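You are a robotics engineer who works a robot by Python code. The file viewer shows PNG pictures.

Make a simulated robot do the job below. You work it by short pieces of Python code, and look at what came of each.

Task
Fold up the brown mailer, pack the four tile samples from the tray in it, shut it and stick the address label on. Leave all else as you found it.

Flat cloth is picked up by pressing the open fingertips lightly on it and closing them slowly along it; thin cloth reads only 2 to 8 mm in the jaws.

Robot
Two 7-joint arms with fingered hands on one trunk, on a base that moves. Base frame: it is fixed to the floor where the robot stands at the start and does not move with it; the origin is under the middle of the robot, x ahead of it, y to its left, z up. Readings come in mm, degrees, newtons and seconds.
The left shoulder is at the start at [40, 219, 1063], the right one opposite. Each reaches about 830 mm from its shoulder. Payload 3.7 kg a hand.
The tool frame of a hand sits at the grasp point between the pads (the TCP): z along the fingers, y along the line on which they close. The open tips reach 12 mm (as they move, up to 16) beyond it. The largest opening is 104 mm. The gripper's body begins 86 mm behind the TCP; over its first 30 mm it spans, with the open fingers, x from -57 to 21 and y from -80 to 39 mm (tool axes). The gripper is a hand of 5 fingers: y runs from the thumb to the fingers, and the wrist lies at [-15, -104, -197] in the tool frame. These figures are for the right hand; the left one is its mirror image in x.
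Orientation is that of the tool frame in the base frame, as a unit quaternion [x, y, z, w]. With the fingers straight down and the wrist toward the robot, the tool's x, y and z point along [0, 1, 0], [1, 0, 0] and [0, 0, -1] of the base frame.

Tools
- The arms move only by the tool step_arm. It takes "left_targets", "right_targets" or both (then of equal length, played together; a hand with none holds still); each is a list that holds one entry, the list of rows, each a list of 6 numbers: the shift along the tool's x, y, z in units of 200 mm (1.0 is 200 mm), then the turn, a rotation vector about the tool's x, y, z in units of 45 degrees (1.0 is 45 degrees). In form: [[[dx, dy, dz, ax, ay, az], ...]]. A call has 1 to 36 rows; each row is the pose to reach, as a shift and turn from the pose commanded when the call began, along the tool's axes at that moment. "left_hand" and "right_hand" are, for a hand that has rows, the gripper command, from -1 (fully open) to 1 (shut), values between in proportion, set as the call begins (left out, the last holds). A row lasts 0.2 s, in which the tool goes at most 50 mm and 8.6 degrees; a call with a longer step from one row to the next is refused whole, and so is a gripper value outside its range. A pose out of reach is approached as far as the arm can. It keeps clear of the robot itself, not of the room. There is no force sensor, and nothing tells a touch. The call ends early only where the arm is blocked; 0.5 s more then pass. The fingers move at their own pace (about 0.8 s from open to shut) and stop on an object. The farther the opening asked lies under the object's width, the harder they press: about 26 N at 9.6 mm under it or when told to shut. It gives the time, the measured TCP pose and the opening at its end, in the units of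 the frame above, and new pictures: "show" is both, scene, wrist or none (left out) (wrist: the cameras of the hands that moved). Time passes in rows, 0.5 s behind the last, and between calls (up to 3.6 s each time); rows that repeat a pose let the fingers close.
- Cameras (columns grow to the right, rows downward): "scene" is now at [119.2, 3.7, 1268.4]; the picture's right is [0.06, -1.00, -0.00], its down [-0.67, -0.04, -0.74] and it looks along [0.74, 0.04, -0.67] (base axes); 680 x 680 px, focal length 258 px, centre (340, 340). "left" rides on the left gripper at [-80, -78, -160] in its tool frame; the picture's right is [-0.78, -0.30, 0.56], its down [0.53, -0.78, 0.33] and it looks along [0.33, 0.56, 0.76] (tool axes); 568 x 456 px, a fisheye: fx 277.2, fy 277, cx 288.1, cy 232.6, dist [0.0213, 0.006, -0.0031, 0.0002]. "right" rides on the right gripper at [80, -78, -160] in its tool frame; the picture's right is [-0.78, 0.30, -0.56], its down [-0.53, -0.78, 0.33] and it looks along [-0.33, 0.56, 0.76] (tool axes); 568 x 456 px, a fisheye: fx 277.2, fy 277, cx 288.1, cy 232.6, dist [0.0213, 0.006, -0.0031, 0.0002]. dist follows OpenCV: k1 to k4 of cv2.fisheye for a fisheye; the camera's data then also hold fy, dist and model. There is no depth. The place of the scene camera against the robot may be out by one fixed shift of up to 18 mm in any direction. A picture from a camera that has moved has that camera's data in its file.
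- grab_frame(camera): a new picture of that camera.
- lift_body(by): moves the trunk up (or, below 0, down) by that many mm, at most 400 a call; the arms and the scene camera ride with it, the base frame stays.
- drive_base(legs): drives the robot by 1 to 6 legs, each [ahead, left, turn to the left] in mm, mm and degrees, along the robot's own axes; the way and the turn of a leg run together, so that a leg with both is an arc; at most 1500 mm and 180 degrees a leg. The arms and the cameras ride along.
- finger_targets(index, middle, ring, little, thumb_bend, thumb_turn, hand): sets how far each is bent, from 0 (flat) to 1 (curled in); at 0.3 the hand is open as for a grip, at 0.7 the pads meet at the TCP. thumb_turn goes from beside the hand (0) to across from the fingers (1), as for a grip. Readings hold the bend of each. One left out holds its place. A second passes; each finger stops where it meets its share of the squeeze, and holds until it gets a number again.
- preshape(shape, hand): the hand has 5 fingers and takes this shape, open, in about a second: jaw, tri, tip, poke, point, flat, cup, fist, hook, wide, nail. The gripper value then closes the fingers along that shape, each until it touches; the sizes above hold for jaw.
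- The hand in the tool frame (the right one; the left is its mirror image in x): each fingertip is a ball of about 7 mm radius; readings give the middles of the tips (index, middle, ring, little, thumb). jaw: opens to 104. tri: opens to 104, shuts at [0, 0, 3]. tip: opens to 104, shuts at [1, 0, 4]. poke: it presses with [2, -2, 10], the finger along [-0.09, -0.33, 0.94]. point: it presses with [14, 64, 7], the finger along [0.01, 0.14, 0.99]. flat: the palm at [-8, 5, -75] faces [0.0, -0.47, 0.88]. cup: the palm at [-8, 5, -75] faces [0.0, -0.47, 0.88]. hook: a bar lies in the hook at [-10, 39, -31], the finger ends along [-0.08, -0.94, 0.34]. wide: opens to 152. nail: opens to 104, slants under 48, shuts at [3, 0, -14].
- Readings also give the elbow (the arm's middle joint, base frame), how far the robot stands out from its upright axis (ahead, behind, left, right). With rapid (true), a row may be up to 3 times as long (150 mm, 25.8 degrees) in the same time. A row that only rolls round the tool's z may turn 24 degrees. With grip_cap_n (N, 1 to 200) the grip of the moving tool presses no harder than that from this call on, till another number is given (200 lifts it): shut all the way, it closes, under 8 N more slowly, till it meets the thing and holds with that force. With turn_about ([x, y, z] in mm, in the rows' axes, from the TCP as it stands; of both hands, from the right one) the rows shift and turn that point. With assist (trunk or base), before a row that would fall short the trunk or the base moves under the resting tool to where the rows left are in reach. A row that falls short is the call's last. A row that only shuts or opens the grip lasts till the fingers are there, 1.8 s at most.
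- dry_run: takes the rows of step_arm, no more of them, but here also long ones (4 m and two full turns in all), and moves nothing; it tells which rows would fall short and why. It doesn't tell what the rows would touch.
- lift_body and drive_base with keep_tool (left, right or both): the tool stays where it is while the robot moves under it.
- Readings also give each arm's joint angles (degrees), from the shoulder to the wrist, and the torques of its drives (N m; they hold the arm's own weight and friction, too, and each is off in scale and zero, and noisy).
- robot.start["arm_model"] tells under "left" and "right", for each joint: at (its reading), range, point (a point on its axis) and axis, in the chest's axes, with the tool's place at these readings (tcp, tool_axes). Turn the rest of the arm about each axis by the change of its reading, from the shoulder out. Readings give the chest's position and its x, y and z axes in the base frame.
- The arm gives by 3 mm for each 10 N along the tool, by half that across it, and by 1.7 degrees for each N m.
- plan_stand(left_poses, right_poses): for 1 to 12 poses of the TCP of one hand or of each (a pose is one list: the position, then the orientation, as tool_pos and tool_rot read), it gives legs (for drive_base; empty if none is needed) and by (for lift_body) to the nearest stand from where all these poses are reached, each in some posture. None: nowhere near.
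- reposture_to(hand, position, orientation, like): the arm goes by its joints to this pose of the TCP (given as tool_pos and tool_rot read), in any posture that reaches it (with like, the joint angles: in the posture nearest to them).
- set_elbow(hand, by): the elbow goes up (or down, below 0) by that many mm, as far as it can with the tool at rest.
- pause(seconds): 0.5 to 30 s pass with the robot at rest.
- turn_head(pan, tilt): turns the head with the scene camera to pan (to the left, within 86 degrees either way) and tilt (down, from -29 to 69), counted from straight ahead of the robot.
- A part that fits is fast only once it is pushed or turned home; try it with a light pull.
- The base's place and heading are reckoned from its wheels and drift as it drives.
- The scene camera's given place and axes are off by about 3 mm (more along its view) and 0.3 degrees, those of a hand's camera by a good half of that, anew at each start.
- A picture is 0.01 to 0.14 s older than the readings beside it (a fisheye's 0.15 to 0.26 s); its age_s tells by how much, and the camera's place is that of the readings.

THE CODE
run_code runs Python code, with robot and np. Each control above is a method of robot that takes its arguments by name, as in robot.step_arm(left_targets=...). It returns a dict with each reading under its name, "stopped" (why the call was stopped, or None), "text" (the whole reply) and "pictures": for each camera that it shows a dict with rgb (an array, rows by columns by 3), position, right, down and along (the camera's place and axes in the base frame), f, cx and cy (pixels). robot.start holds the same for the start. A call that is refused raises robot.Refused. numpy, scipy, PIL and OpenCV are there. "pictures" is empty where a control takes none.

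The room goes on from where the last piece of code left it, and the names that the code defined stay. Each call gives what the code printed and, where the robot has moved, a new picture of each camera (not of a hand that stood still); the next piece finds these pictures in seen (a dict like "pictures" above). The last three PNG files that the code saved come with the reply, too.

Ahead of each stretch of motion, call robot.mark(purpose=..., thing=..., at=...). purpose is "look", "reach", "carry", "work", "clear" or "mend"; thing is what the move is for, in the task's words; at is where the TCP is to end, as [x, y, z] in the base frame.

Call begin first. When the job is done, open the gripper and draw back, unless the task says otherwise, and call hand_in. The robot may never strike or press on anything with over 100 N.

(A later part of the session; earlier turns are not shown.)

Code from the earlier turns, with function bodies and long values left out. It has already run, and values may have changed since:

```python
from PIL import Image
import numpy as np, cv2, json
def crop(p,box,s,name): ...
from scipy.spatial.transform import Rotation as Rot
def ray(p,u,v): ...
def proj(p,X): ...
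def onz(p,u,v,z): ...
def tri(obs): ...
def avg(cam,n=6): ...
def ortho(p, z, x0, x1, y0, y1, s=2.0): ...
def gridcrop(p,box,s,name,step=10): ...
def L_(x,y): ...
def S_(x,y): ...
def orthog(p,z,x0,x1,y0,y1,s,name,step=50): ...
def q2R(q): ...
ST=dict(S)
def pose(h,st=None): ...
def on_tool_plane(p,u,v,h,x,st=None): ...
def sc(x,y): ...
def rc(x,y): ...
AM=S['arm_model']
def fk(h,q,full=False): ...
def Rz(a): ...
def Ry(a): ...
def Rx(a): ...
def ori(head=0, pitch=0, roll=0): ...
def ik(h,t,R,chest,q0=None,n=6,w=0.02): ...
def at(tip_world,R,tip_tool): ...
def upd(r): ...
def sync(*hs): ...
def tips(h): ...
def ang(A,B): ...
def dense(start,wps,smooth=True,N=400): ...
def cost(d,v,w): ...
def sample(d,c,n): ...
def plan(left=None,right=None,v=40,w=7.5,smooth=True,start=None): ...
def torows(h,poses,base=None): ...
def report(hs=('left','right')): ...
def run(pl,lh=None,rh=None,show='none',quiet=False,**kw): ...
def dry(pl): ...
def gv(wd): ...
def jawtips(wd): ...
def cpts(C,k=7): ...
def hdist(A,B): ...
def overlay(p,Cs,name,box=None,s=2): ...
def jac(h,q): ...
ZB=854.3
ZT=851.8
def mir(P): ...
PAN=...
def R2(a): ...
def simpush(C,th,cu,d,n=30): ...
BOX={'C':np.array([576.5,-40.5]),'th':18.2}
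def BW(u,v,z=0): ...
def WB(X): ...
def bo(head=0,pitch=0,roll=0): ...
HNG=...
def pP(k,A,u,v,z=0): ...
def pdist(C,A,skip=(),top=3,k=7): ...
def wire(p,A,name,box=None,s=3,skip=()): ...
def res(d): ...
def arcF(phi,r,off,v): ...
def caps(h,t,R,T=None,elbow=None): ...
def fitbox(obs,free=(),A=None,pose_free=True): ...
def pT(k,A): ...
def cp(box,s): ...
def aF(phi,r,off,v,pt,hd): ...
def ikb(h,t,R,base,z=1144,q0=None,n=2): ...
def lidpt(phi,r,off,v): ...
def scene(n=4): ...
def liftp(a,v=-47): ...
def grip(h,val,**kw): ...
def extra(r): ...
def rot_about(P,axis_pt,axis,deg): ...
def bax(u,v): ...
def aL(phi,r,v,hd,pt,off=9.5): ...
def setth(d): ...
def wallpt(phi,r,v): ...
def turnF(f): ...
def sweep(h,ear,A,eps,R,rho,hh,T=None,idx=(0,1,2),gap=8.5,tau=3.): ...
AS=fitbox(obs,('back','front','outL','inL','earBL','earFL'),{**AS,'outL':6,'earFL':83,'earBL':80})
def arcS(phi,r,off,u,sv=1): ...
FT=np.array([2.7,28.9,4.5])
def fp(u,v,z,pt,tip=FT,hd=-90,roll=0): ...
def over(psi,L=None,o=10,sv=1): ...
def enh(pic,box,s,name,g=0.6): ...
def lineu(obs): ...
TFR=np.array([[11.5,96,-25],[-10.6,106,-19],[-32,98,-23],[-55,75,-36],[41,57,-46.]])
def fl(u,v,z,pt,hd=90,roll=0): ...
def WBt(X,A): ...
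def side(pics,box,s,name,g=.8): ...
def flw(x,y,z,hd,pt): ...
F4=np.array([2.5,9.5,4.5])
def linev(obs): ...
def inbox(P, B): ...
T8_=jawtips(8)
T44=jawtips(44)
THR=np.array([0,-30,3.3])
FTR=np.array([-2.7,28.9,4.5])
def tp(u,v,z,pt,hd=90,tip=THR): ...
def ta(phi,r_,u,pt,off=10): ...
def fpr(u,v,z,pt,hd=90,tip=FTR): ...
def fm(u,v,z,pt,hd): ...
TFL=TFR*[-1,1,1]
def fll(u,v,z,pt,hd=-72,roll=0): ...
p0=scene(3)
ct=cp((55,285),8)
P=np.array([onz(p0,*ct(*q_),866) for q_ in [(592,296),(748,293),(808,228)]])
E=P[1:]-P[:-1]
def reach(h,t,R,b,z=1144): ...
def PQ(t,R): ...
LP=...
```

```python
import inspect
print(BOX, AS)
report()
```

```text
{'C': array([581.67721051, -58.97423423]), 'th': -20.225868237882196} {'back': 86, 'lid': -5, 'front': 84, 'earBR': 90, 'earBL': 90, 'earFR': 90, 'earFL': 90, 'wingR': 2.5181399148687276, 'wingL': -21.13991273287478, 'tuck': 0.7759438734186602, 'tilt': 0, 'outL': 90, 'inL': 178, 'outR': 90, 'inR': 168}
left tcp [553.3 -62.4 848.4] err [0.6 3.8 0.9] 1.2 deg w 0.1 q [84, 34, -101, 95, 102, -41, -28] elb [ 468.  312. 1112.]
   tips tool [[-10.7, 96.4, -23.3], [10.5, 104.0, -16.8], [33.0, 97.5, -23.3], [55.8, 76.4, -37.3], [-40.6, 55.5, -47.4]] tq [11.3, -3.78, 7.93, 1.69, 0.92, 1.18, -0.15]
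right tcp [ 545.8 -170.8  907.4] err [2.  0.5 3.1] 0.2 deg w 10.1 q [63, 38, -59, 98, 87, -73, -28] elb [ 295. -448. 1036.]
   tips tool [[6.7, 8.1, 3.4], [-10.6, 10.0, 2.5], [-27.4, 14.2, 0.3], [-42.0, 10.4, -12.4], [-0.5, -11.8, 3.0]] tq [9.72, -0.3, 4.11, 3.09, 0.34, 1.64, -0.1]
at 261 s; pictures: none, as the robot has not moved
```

```python
S=scene(4); Image.fromarray(cv2.resize(S['rgb'],None,fx=1.6,fy=1.6,interpolation=cv2.INTER_CUBIC)).save('s.png')
Lp=avg('left',3); Rp=avg('right',3)
Image.fromarray(np.hstack([Lp['rgb'],Rp['rgb']])).resize((1704,684),Image.BICUBIC).save('lr.png')
print({k:ST[k] for k in ST if not k.startswith('pictures') and k not in('text',)})
print(PAN, HNG)
print(TFL,TFR,FT,FTR,THR,T44,T8_,F4)
```

```text
{'stopped': None, 'time_s': 260.9, 'left_tool_pos': [553.3, -62.4, 848.4], 'left_tool_rot': [1.0, -0.01, -0.002, 0.013], 'left_gripper_width': 0.1, 'left_shape': 'flat', 'left_bend': [0.0, 0.01, 0.0, 0.0, 0.7, 0.0], 'left_fingertips': [[-10.7, 96.4, -23.3], [10.5, 104.0, -16.8], [33.0, 97.5, -23.3], [55.8, 76.4, -37.3], [-40.6, 55.5, -47.4]], 'left_joint angles': [84.4, 34.0, -100.9, 95.4, 101.6, -41.0, -28.2], 'left_joint torques': [11.3, -3.78, 7.93, 1.69, 0.92, 1.18, -0.15], 'left_elbow': [467.8, 312.1, 1112.0], 'right_tool_pos': [545.8, -170.8, 907.4], 'right_tool_rot': [0.177, 0.984, -0.001, 0.001], 'right_gripper_width': 10.1, 'right_shape': 'jaw', 'right_bend': [0.7, 0.69, 0.66, 0.7, 0.66, 1.0], 'right_fingertips': [[6.7, 8.1, 3.4], [-10.6, 10.0, 2.5], [-27.4, 14.2, 0.3], [-42.0, 10.4, -12.4], [-0.5, -11.8, 3.0]], 'right_joint angles': [62.9, 37.5, -59.1, 97.8, 87.1, -72.6, -28.3], 'right_joint torques': [9.72, -0.3, 4.11, 3.09, 0.34, 1.64, -0.1], 'right_elbow': [294.6, -447.8, 1036.1], 'trunk travel left (down, up)': [-382.0, 90.0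], 'robot x, y, heading': [92.7, -7.3, -10.0], 'stands out': [540.0, 355.0, 451.0, 476.0], 'chest position': [94.8, -7.0, 1144.7], 'chest axes': [[0.9843, -0.1762, -0.0015], [0.1762, 0.9843, -0.0006], [0.0016, 0.0003, 1.0]], 'head pan, tilt': [3.3, 42.0], 'arm_model': {'left': {'at': [84.46, 15.48, -42.57, 90.65, 44.3, -115.3, 46.45], 'range': [[-66.0, 170.0], [-23.0, 147.0], [-147.0, 147.0], [2.0, 144.0], [-164.0, 164.0], [-115.0, 115.0], [-172.0, 172.0]], 'point': [[38.0, 152.1, 0.4], [38.0, 220.7, 0.3], [129.3, 246.0, -8.4], [347.3, 292.2, -14.4], [388.9, 236.2, 51.2], [436.4, 106.0, 194.2], [469.6, 105.9, 150.4]], 'axis': [[0.0, -1.0, 0.0014], [0.0946, 0.0014, 0.9955], [-0.9594, -0.2667, 0.0916], [0.1316, -0.7107, -0.6911], [-0.2384, 0.654, -0.718], [-0.5778, -0.6898, -0.4364], [-0.6039, 0.0015, 0.7971]], 'slides': [False, False, False, False, False, False, False], 'tcp': [541.3, 90.6, -2.8], 'tool_axes': [[0.0001, 1.0, -0.0018], [1.0, -0.0001, 0.0026], [0.0026, -0.0018, -1.0]]}, 'right': {'at': [72.66, 60.69, -19.11, 103.54, 70.01, -113.75, 23.13], 'range': [[-66.0, 170.0], [-23.0, 147.0], [-147.0, 147.0], [2.0, 144.0], [-164.0, 164.0], [-115.0, 115.0], [-172.0, 172.0]], 'point': [[38.0, -149.1, 0.9], [38.0, -217.6, 1.0], [82.5, -300.6, -12.7], [197.4, -491.0, -28.3], [249.1, -473.4, 50.4], [334.3, -401.5, 215.4], [367.5, -401.6, 171.6]], 'axis': [[0.0, -1.0, 0.0014], [-0.2962, -0.0014, -0.9551], [0.4676, -0.8722, -0.1437], [-0.69, -0.4618, 0.5574], [0.4276, 0.3612, 0.8287], [0.313, -0.9192, 0.2392], [0.604, -0.0017, -0.7969]], 'slides': [False, False, False, False, False, False, False], 'tcp': [439.2, -386.9, 18.4], 'tool_axes': [[0.0001, 1.0, -0.002], [1.0, -0.0001, 0.0028], [0.0028, -0.002, -1.0]]}}, "left joints allow a turn about the tool's z of": [120.0, -10.0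], "right joints allow a turn about the tool's z of": [180.0, -150.0], 'taken': ''}
{'base': [(-76, -118), (76, -118), (76, 118), (-76, 118)], 'front': [(-149, -115), (-76, -115), (-76, 115), (-149, 115)], 'back': [(76, -115), (151, -115), (151, 115), (76, 115)], 'lid': [(151, -109), (299, -109), (299, 109), (151, 109)], 'tuck': [(299, -104), (362, -104), (369, -95), (369, 95), (362, 104), (299, 104)], 'earFL': [(-147, 115), (-78, 115), (-78, 188), (-132, 188), (-144, 165)], 'earBL': [(78, 115), (148, 115), (146, 165), (134, 188), (78, 188)], 'wingL': [(151, 109), (292, 109), (271, 174), (215, 174), (180, 150), (160, 127)], 'outL': [(-76, 118), (76, 118), (76, 197), (-76, 197)], 'inL': [(-72, 197), (72, 197), (72, 274), (-72, 274)], 'earFR': [(-144, -165), (-132, -188), (-78, -188), (-78, -115), (-147, -115)], 'earBR': [(78, -188), (134, -188), (146, -165), (148, -115), (78, -115)], 'wingR': [(160, -127), (180, -150), (215, -174), (271, -174), (292, -109), (151, -109)], 'outR': [(-76, -197), (76, -197), (76, -118), (-76, -118)], 'inR': [(-72, -274), (72, -274), (72, -197), (-72, -197)]} {'front': ('base', (-76, 0), (0, 1)), 'back': ('base', (76, 0), (0, -1)), 'lid': ('back', (151, 0), (0, -1)), 'tuck': ('lid', (299, 0), (0, -1)), 'earFL': ('front', (0, 115), (1, 0)), 'earBL': ('back', (0, 115), (1, 0)), 'wingL': ('lid', (0, 109), (1, 0)), 'outL': ('base', (0, 118), (1, 0)), 'inL': ('outL', (0, 197), (1, 0)), 'earFR': ('front', (0, -115), (-1, 0)), 'earBR': ('back', (0, -115), (-1, 0)), 'wingR': ('lid', (0, -109), (-1, 0)), 'outR': ('base', (0, -118), (-1, 0)), 'inR': ('outR', (0, -197), (-1, 0))}
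[[-11.5  96.  -25. ]
 [ 10.6 106.  -19. ]
 [ 32.   98.  -23. ]
 [ 55.   75.  -36. ]
 [-41.   57.  -46. ]] [[ 11.5  96.  -25. ]
 [-10.6 106.  -19. ]
 [-32.   98.  -23. ]
 [-55.   75.  -36. ]
 [ 41.   57.  -46. ]] [ 2.7 28.9  4.5] [-2.7 28.9  4.5] [  0.  -30.    3.3] [[  6.          29.           7.48224852]
 [-11.          29.           7.90532544]
 [-27.42307692  30.           3.90532544]
 [-42.42307692  29.88461538 -11.05621302]
 [  0.         -30.           6.48224852]] [[  6.          11.           5.0591716 ]
 [-11.          11.           5.13609467]
 [-27.07692308  12.           1.13609467]
 [-42.07692308  13.61538462 -11.40236686]
 [  0.         -12.           4.0591716 ]] [2.5 9.5 4.5]
at 261 s; pictures: s.png, lr.png
```

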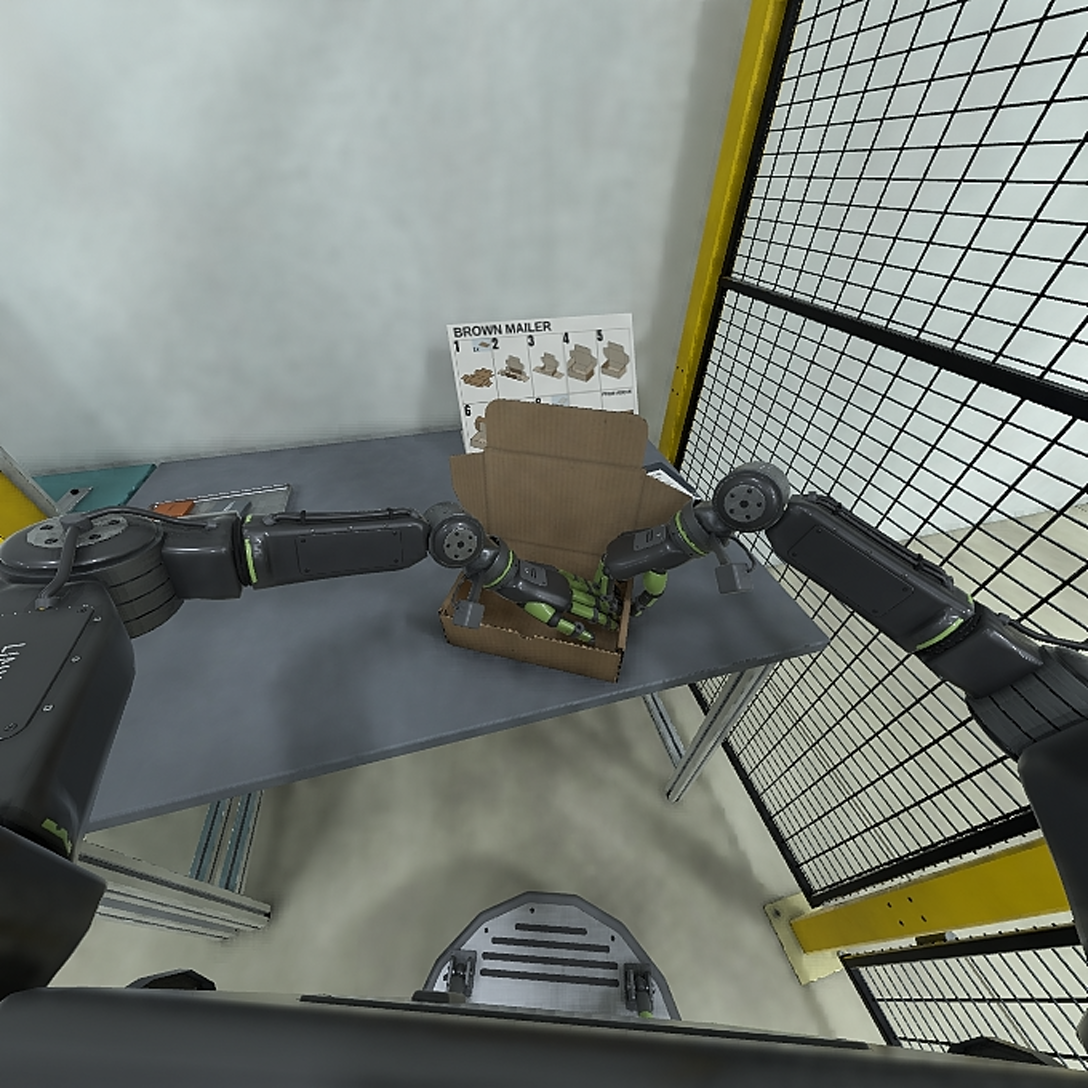

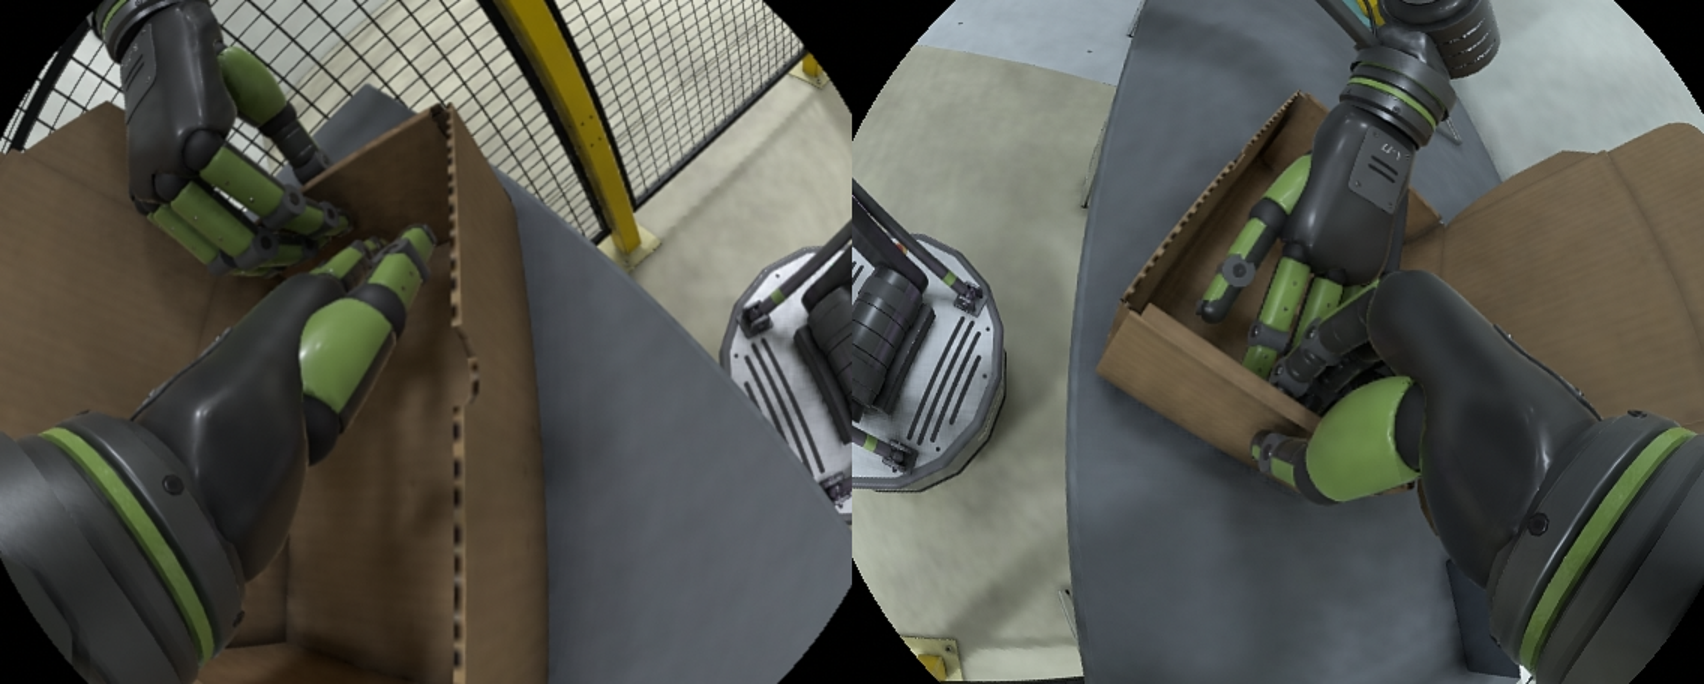

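```python
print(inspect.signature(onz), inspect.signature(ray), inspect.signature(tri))
for px in [(225,890),(270,915),(235,938),(80,880),(245,895),(200,880),(672,797),(535,892),(425,990),(675,1000)]:
    print(px, onz(S,np.array(px)/1.6,0).round(0), onz(S,np.array(px)/1.6,250).round(0))
enh(S,(0,440,260,640),4,'a.png')
```

```text
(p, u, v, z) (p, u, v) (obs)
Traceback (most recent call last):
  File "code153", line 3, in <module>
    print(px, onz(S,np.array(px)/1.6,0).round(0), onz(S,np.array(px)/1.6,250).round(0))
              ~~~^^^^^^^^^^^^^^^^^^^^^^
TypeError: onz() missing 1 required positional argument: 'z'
at 261 s; pictures: none, as the robot has not moved
```

```python
for px in [(225,890),(270,915),(235,938),(80,880),(245,895),(200,880),(672,797),(535,892),(425,990),(675,1000)]:
    u,v=np.array(px)/1.6
    print(px, onz(S,u,v,0).round(0), onz(S,u,v,250).round(0))
enh(S,(0,440,260,640),4,'a.png')
print(S['position'])
```

```text
(225, 890) [485. 766.   0.] [433. 622. 250.]
(270, 915) [422. 635.   0.] [381. 515. 250.]
(235, 938) [388. 702.   0.] [354. 570. 250.]
(80, 880) [ 551. 1146.    0.] [486. 932. 250.]
(245, 895) [469. 711.  -0.] [419. 577. 250.]
(200, 880) [514. 839.   0.] [456. 681. 250.]
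(672, 797) [ 552. -436.    0.] [ 487. -358.  250.]
(535, 892) [387. -16.   0.] [353. -16. 250.]
(425, 990) [249. 245.   0.] [240. 197. 250.]
(675, 1000) [ 167. -304.    0.] [ 173. -251.  250.]
[ 199.809475    -15.71232556 1356.76139514]
at 261 s; pictures: a.png
```

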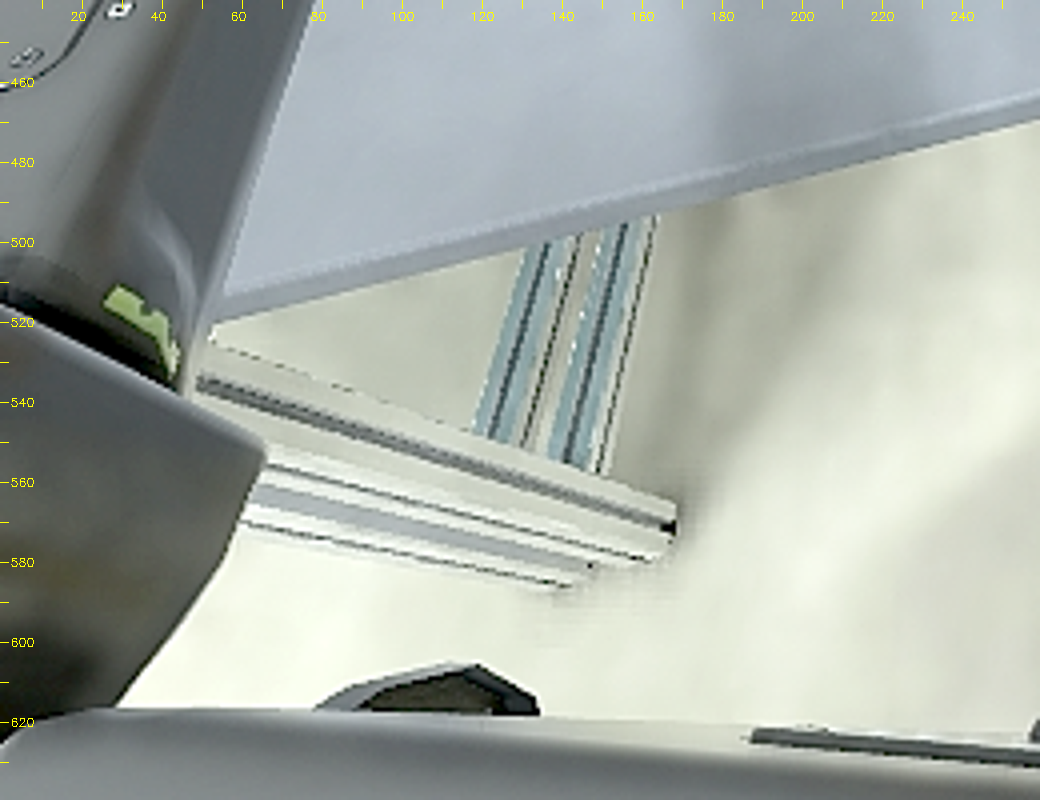

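```python
L0=avg('left',4); R0=avg('right',4); w0=ST['right_gripper_width']
wp=[fll(19,-90,16,1),fll(19,-66,24,0),fll(20,-42,70,0)]
pl=plan(left=wp,v=30)
d=dry(pl); print(d['text'][:200])
for t,R in pl['left']: print(WB(t).round(0),pdist(caps('left',t,R,TFL),AS))
```

```text
4 rows; every row is in reach
left fingertips at the last pose, as now bent (base frame): [[564.0, -94.0, 929.0], [585.0, -103.0, 922.0], [608.0, -98.0, 929.0], [631.0, -78.0, 943.0], [536.0, -53.0, 952.0]]
every row is in reach
left fingertips at the last pose, as now bent (base frame): [[564.0, -94.0, 929.0], [585.0, -103.0, 922.0], [608.0, -98.0, 929.0], [631.0, -78.0, 943.0], [536.0, -53.0, 952.0]]
[-24.   9.  -5.] [(-0.3, 'inR', 'f1'), (8.8, 'base', 'f1'), (13.0, 'earFR', 'f1')]
[-24.  33.   6.] [(17.3, 'base', 'f1'), (19.8, 'front', 'f3'), (24.2, 'inR', 'f1')]
[-23.  48.  26.] [(22.3, 'front', 'f3'), (37.7, 'base', 'f1'), (39.7, 'back', 'th')]
[-23.  56.  51.] [(27.2, 'front', 'f3'), (42.3, 'lid', 'th'), (44.3, 'back', 'th')]
at 261 s; pictures: scene
```

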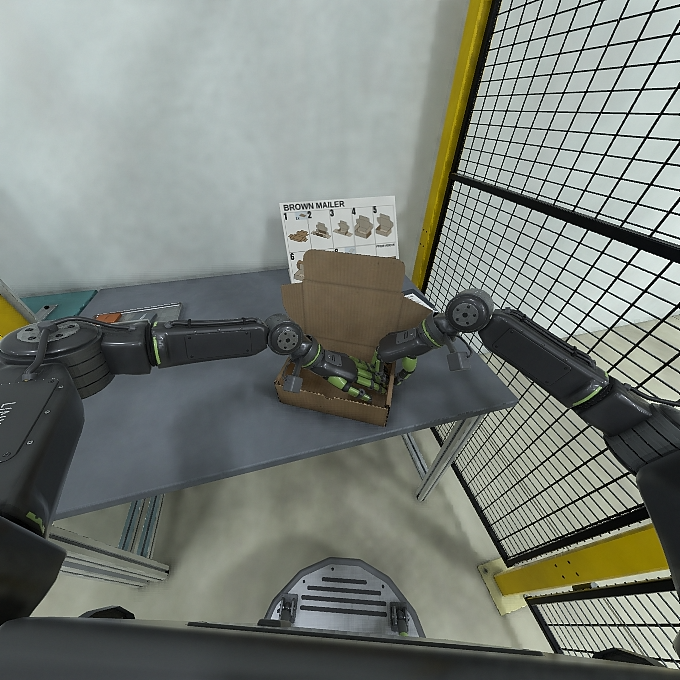

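```python
tR,RR=pose('right'); CR=caps('right',tR,RR,np.array(ST['right_fingertips']))
print([hdist(caps('left',t,R,TFL),CR) for t,R in pl['left']])
robot.mark(purpose='clear',thing='brown mailer, right side wall',at=[float(x) for x in wp[-1][0]])
run(pl); report(['right'])
L1=avg('left',4); R1=avg('right',4)
enh(L1,(150,40,400,260),4,'a.png'); side([R0,R1],(140,160,380,340),3,'b.png')
```

```text
[(20.9, 'f1', 'f0'), (30.0, 'f1', 'f0'), (28.2, 'f1', 'p0'), (20.9, 'f1', 'p0')]
left tcp [5.775e+02 8.000e-01 9.051e+02] err [-1.9 -0.2 -0.2] 0.1 deg w 95.8 q [90, 43, -96, 96, 110, -52, -37] elb [ 448.  355. 1136.]
   tips tool [[-11.0, 96.5, -25.4], [11.1, 107.2, -20.0], [33.0, 97.5, -23.3], [55.8, 76.4, -37.3], [-40.6, 55.5, -47.4]] tq [12.24, 0.5, 7.51, -1.64, 0.51, 0.14, -0.09]
right tcp [ 545.4 -170.6  906. ] err [1.6 0.7 1.7] 0.2 deg w 9.4 q [63, 37, -59, 98, 87, -72, -28] elb [ 298. -447. 1033.]
   tips tool [[5.7, 9.7, 2.9], [-10.6, 10.0, 2.5], [-26.5, 11.5, 0.7], [-41.9, 8.6, -11.6], [0.1, -11.2, 2.7]] tq [11.73, 1.48, 5.06, 2.97, 0.31, 0.65, 0.0]
at 262 s; pictures: scene, left, a.png, _t.png, b.png
```

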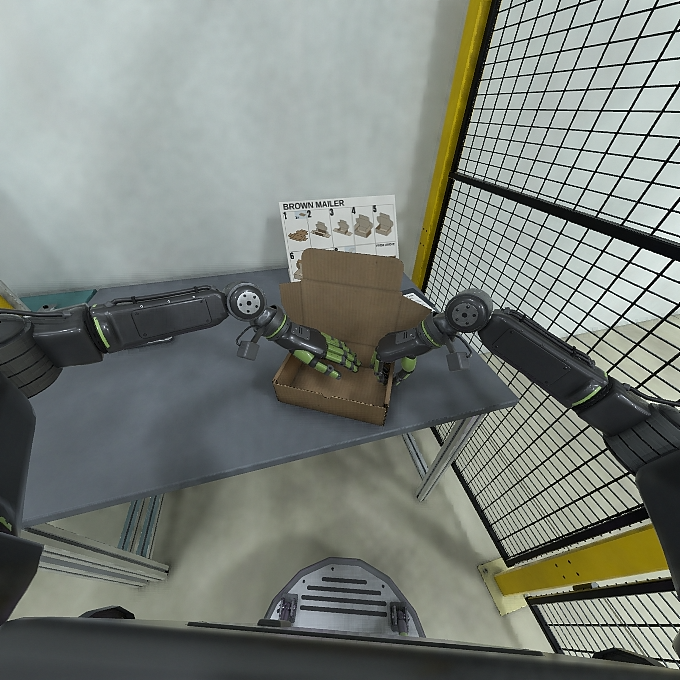

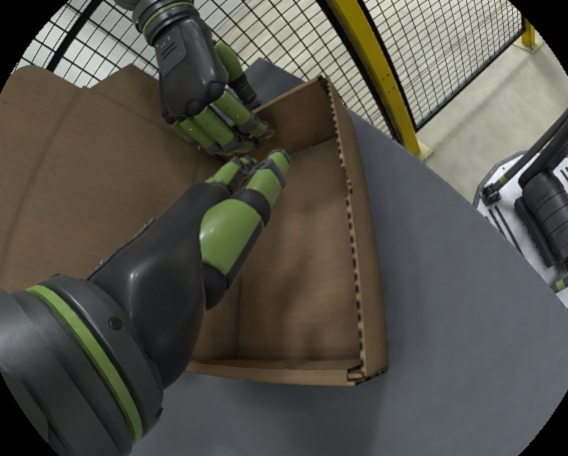

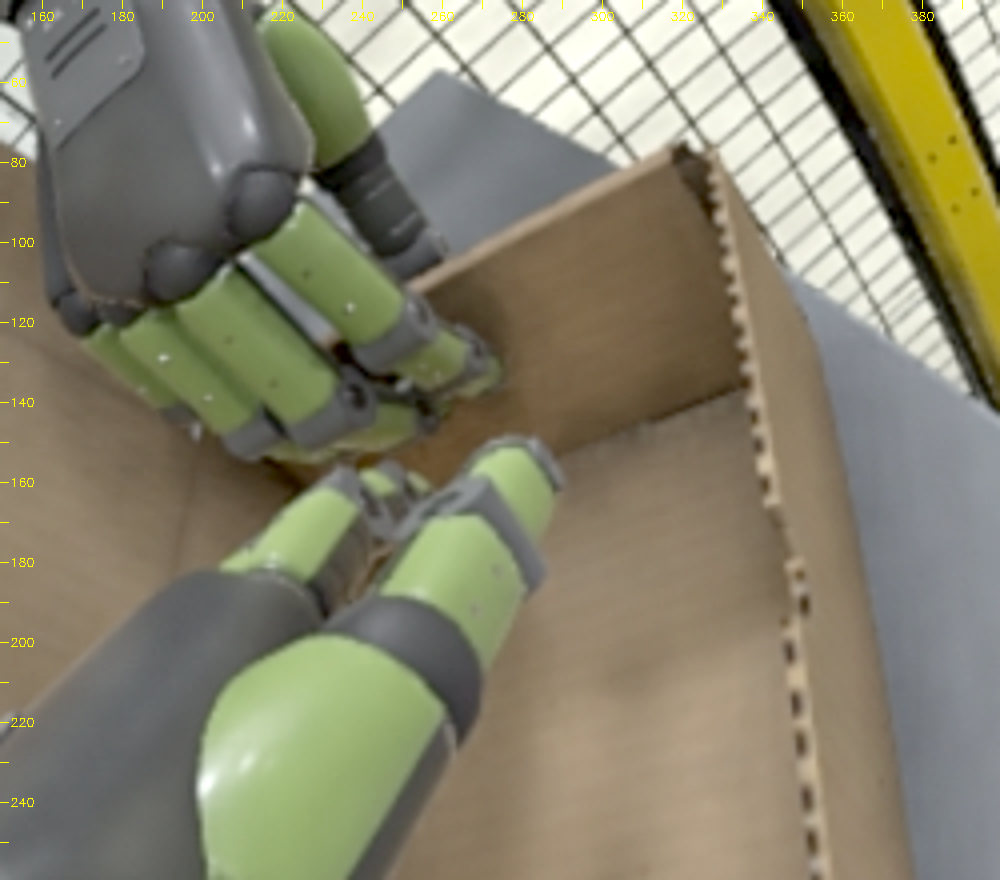

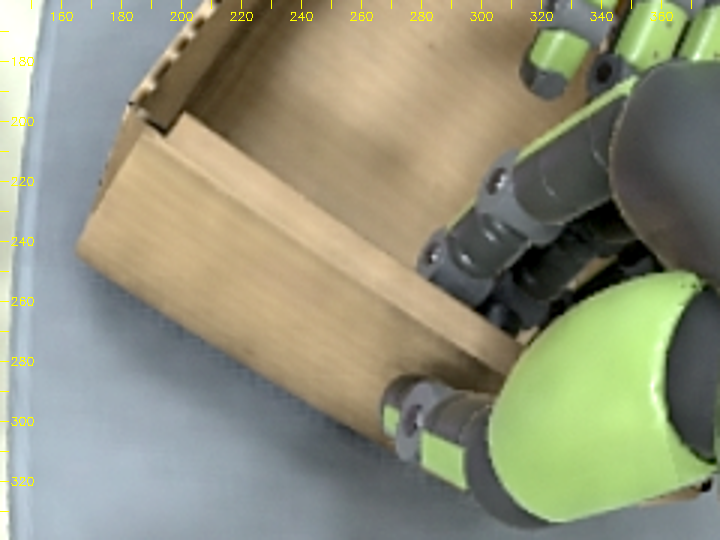

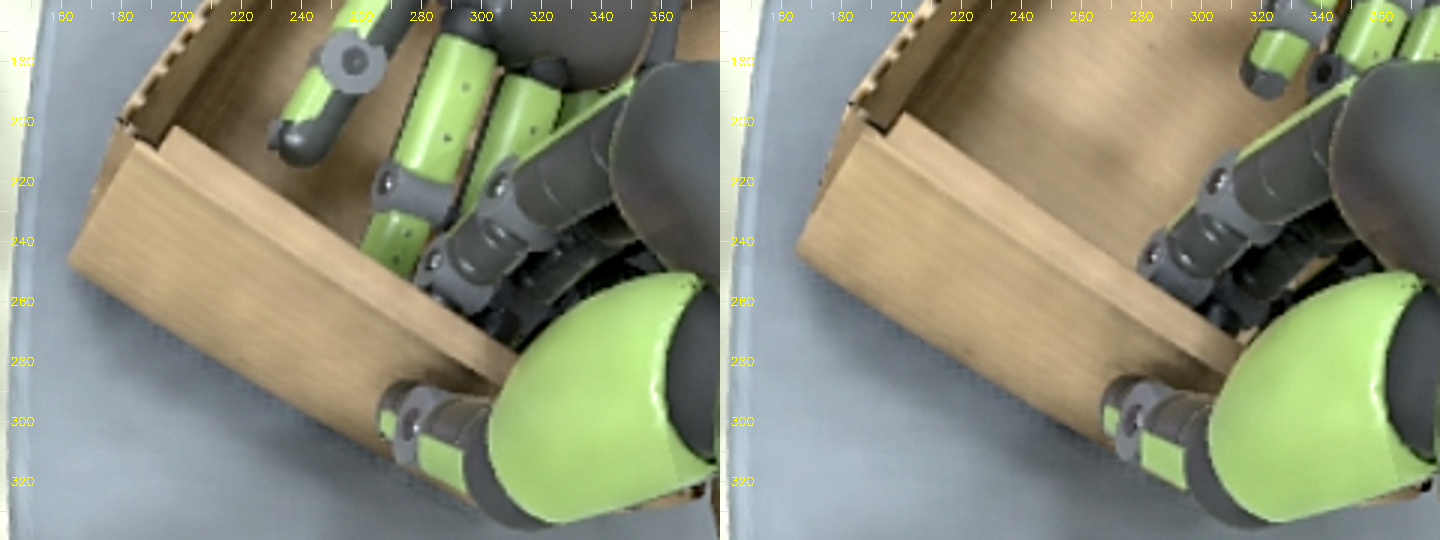

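```python
for px in [(336,136.5),(312,145),(290,153.5)]: print('foot',WB(onz(L1,*px,ZB)).round(1))
for px in [(165.5,243),(262,305)]: print('outer bottom',WB(onz(R1,*px,ZT)).round(1))
for px in [(186,206),(201,197.5),(312,273)]: print('top R',WB(onz(R1,*px,ZB+74.5)).round(1))
for px in [(318,76),(256,107)]: print('top L',WB(onz(L1,*px,ZB+74.5)).round(1))
enh(L1,(180,320,400,400),5,'a.png')
```

```text
foot [ -55.7 -109.4    0. ]
foot [ -26.  -112.2    0. ]
foot [   3.5 -114.5    0. ]
outer bottom [ -78.  -114.4   -2.5]
outer bottom [  19.  -118.3   -2.5]
top R [ -78.6 -118.6   74.5]
top R [ -74.2 -108.7   74.5]
top R [   9.9 -110.2   74.5]
top L [ -75.5 -115.5   74.5]
top L [  -5.3 -120.6   74.5]
at 262 s; pictures: a.png
```

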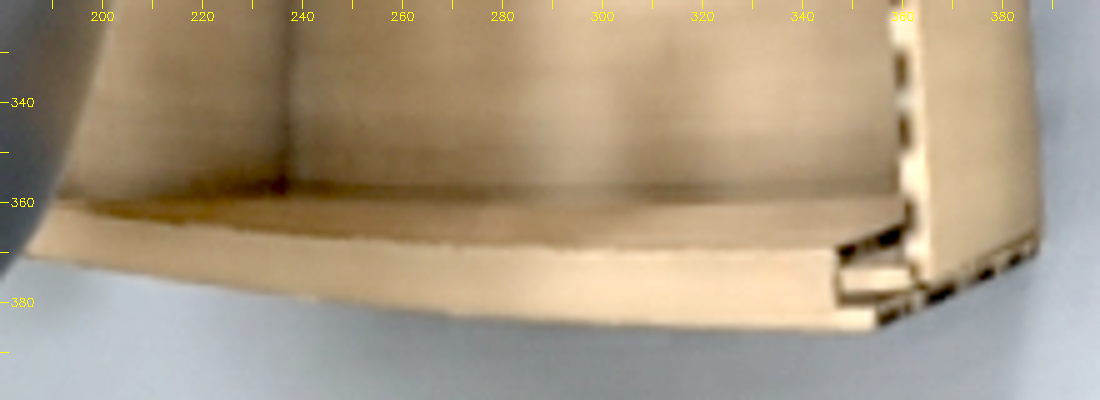

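```python
A=fitbox([(L1,(387.5,368),'base',(-76,118,-2.5)),(R1,(165.5,243),'base',(-76,-118,-2.5))],(),AS)
```

```text
C [583.6 -59.7] th -22.3 {'back': 86, 'lid': -5, 'front': 84, 'earBR': 90, 'earBL': 90, 'earFR': 90, 'earFL': 90, 'wingR': 2.5, 'wingL': -21.1, 'tuck': 0.8, 'tilt': 0, 'outL': 90, 'inL': 178, 'outR': 90, 'inR': 168} res [ 0.1  0.9 -0.6  0.8]
at 262 s; pictures: none, as the robot has not moved
```

```python
HU,HZ=80.,75.
def LW(phi,r,v,d):
    # point r along the lid from its hinge, d in from its inner face; phi = lid angle above shut
    c,s=np.cos(np.radians(phi)),np.sin(np.radians(phi)); return BW(HU-r*c-d*s,v,HZ+r*s-d*c)
def lo(phi,head,pitch,roll=0): return Rz(BOX['th'])@Ry(phi)@ori(head,pitch,roll)
def keyposes():
    K={}
    K['R slide']=('right',BW(4,-117,53),bo(90,0))
    K['R press']=('right',)+fpr(0,-116,70,38,tip=F4*[-1,1,1])
    K['L tile1']=('left',BW(-8,-45,8),bo(0,0)); K['L tile2']=('left',BW(-8,35,8),bo(0,0)); K['L transit']=('left',BW(-60,140,105),bo(0,0))
    th=np.array([0,-32,5.])
    for h,s in(('left',1),('right',-1)):
        for nm,phi,v,d,hp,b in(('w0',98,165,-25,98,85),('w1',95,95,45,95,80),('c1',32,116,38,45,50)):
            R=lo(hp,-90*s,b); K[h[0].upper()+' '+nm]=(h,at(LW(phi,100,s*v,d),R,th),R)
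    K['R tuck0']=('right',LW(98,200,-85,0),lo(90,90,85)); K['R tuck1']=('right',LW(95,130,-85,50),lo(5,90,85))
    K['L back']=('left',)+fp(88,10,45,15,tip=F4,hd=-90)
    K['R push']=('right',)+fpr(-85,-10,105,45,hd=30,tip=F4*[-1,1,1])
    K['R label']=('right',BW(-45,0,95),bo(0,60))
    return K
B0=dict(BOX)
base=(240,255,0)
for C,th in(((695,135),-3),((640,200),0),((660,255),0),((620,255),0),((680,200),0)):
    BOX['C']=np.array(C,float); BOX['th']=th; out=[]
    for k,(h,t,R) in keyposes().items():
        q,e,mg,el,wr=ikb(h,t,R,base,z=1120,n=3); out.append('%s e%.0f m%.0f'%(k,e,mg))
    print(C,th,' | '.join(out))
BOX.update(B0)
```

```text
(695, 135) -3 R slide e0 m39 | R press e0 m44 | L tile1 e0 m13 | L tile2 e0 m27 | L transit e0 m19 | L w0 e0 m41 | L w1 e0 m44 | L c1 e0 m40 | R w0 e0 m39 | R w1 e0 m45 | R c1 e0 m40 | R tuck0 e0 m50 | R tuck1 e0 m40 | L back e0 m29 | R push e43 m0 | R label e0 m3
(640, 200) 0 R slide e0 m35 | R press e0 m44 | L tile1 e0 m21 | L tile2 e0 m24 | L transit e0 m1 | L w0 e0 m50 | L w1 e0 m34 | L c1 e0 m44 | R w0 e0 m46 | R w1 e0 m40 | R c1 e0 m51 | R tuck0 e0 m39 | R tuck1 e0 m51 | L back e0 m46 | R push e70 m0 | R label e0 m2
(660, 255) 0 R slide e0 m38 | R press e0 m44 | L tile1 e0 m28 | L tile2 e0 m21 | L transit e0 m0 | L w0 e0 m51 | L w1 e0 m41 | L c1 e0 m51 | R w0 e0 m51 | R w1 e0 m41 | R c1 e0 m51 | R tuck0 e0 m41 | R tuck1 e0 m54 | L back e0 m46 | R push e51 m0 | R label e0 m12
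(620, 255) 0 R slide e0 m29 | R press e0 m35 | L tile1 e0 m25 | L tile2 e0 m13 | L transit e24 m0 | L w0 e0 m50 | L w1 e0 m31 | L c1 e0 m41 | R w0 e0 m50 | R w1 e0 m32 | R c1 e0 m42 | R tuck0 e0 m31 | R tuck1 e0 m44 | L back e0 m49 | R push e64 m0 | R label e0 m9
(680, 200) 0 R slide e0 m41 | R press e0 m51 | L tile1 e0 m23 | L tile2 e0 m29 | L transit e0 m8 | L w0 e0 m47 | L w1 e0 m44 | L c1 e0 m52 | R w0 e0 m44 | R w1 e0 m50 | R c1 e0 m48 | R tuck0 e0 m49 | R tuck1 e0 m47 | L back e0 m42 | R push e51 m0 | R label e0 m6
at 262 s; pictures: none, as the robot has not moved
```

```python
tR,RR=pose('right'); q=np.array(ST['right_joint angles'])
for f in np.linspace(0,1,6):
    b=(92.7+147*f,-7.3+262*f,-10+10*f)
    q,e,mg,el,wr=ikb('right',tR,RR,b,z=1144,q0=q,n=1); print(np.round(b),q.round(0),'e%.0f m%.0f'%(e,mg),el.round(0))
tl,Rl=fll(8,-15,118,0)
for f in np.linspace(0,1,7):
    Rb=Rz(10*f); o0=np.array([92.7,-7.3,0]); o=o0+np.array([147,262,0])*f
    t=o+Rb@(tl-o0); print(t.round(0),WB(t).round(0),pdist(caps('left',t,Rb@Rl,TFL),AS))
pl=plan(left=[(tl,Rl)],v=30); print(dry(pl)['text'][:100]); print([hdist(caps('left',t,R,TFL),CR)[0] for t,R in pl['left']])
```

```text
[ 93.  -7. -10.] [ 69.  40. -69.  97.  93. -66. -29.] e0 m47 [ 297. -457. 1062.]
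[122.  45.  -8.] [ 65.  53. -65. 104.  97. -66. -34.] e0 m40 [ 285. -442. 1067.]
[152.  98.  -6.] [ 58.  65. -58. 109. 102. -67. -40.] e0 m35 [ 268. -416. 1075.]
[181. 150.  -4.] [ 39.  76. -40. 110. 108. -68. -49.] e0 m34 [ 249. -379. 1088.]
[210. 202.  -2.] [ 47.  92. -57. 110. 122. -61. -65.] e0 m34 [ 240. -334. 1151.]
[240. 255.   0.] [ 70. 102. -82. 106. 128. -66. -77.] e0 m36 [ 236. -277. 1163.]
[583.  30. 953.] [-35.  83.  99.] [(57.2, 'front', 'f3'), (61.7, 'lid', 'th'), (74.3, 'inL', 'thenar')]
[606.  88. 953.] [-35. 145.  99.] [(57.7, 'inL', 'th'), (57.9, 'front', 'f3'), (58.3, 'outL', 'th')]
[629. 146. 953.] [-36. 207.  99.] [(32.1, 'inL', 'f1'), (32.9, 'outL', 'f1'), (42.0, 'earFL', 'f2')]
[651. 203. 953.] [-37. 269.  99.] [(53.2, 'outL', 'f1'), (55.1, 'inL', 'f1'), (61.6, 'earFL', 'f2')]
[673. 261. 953.] [-39. 331.  99.] [(108.6, 'outL', 'f2'), (110.9, 'inL', 'f2'), (113.9, 'earFL', 'f2')]
[695. 319. 953.] [-41. 392.  99.] [(163.3, 'wingL', 'f1'), (167.7, 'outL', 'f2'), (170.1, 'inL', 'f2')]
[716. 376. 953.] [-43. 454.  99.] [(212.0, 'wingL', 'f1'), (228.0, 'outL', 'f2'), (230.5, 'inL', 'f2')]
2 rows; every row is in reach
left fingertips at the last pose, as now bent (base frame): [[564.0, -65.0, 978.0], [584.0, -78.0, 973.0], [607.0, -70.0, 977.0], [631.0, -51.0, 991.0], [538.0, -23.0, 1000.0]]
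every row is in reach
left fingertips at the last pose, as now bent (base frame): [[564.0, -65.0, 97
[34.0, 49.3]
at 262 s; pictures: scene
```

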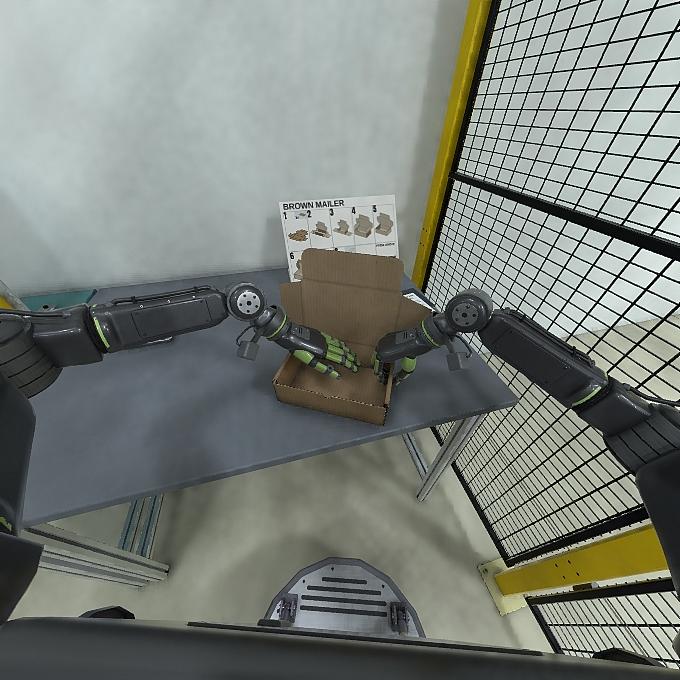

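```python
enh(S,(0,240,200,380),5,'a.png',g=1)
Image.fromarray(R1['rgb']).resize((1136,912),Image.BICUBIC).save('b.png')
p0=robot.start['pictures']['scene']; Image.fromarray(p0['rgb']).resize((1020,1020),Image.BICUBIC).save('c.png')
```

```text
at 262 s; pictures: a.png, b.png, c.png
```

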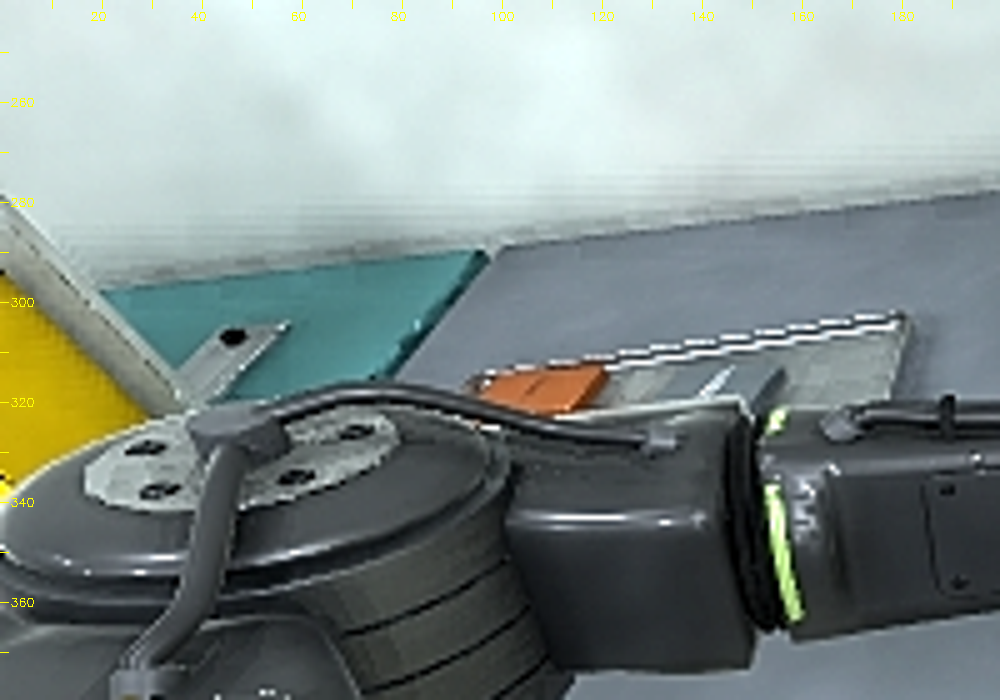

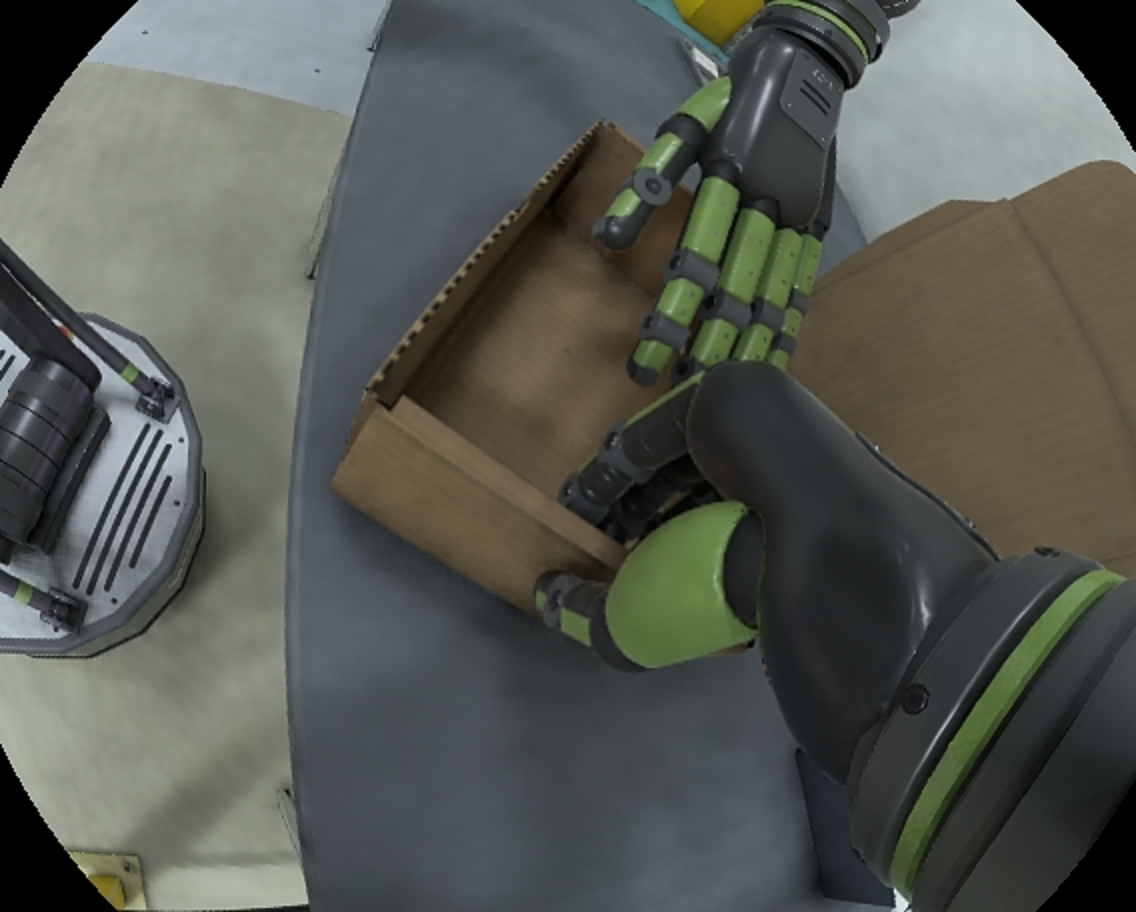

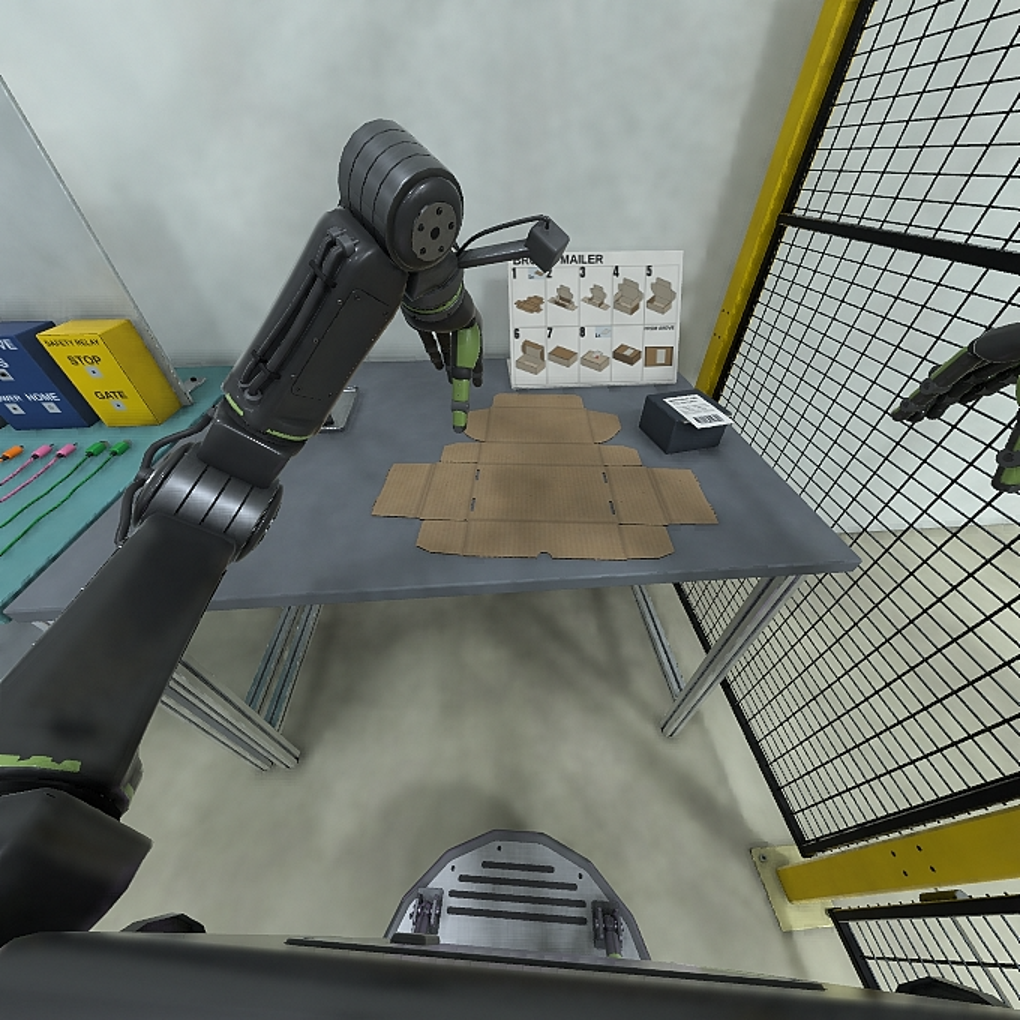

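```python
for px in [(158,425),(105,427),(192,403),(5,608)]: print(px,onz(p0,px[0]/1.5,px[1]/1.5,ZT).round(0))
enh(p0,(335,165,460,262),9,'a.png',g=1)
```

```text
(158, 425) [807. 793. 852.]
(105, 427) [793. 899. 852.]
(192, 403) [908. 788. 852.]
(5, 608) [361. 654. 852.]
at 262 s; pictures: a.png
```

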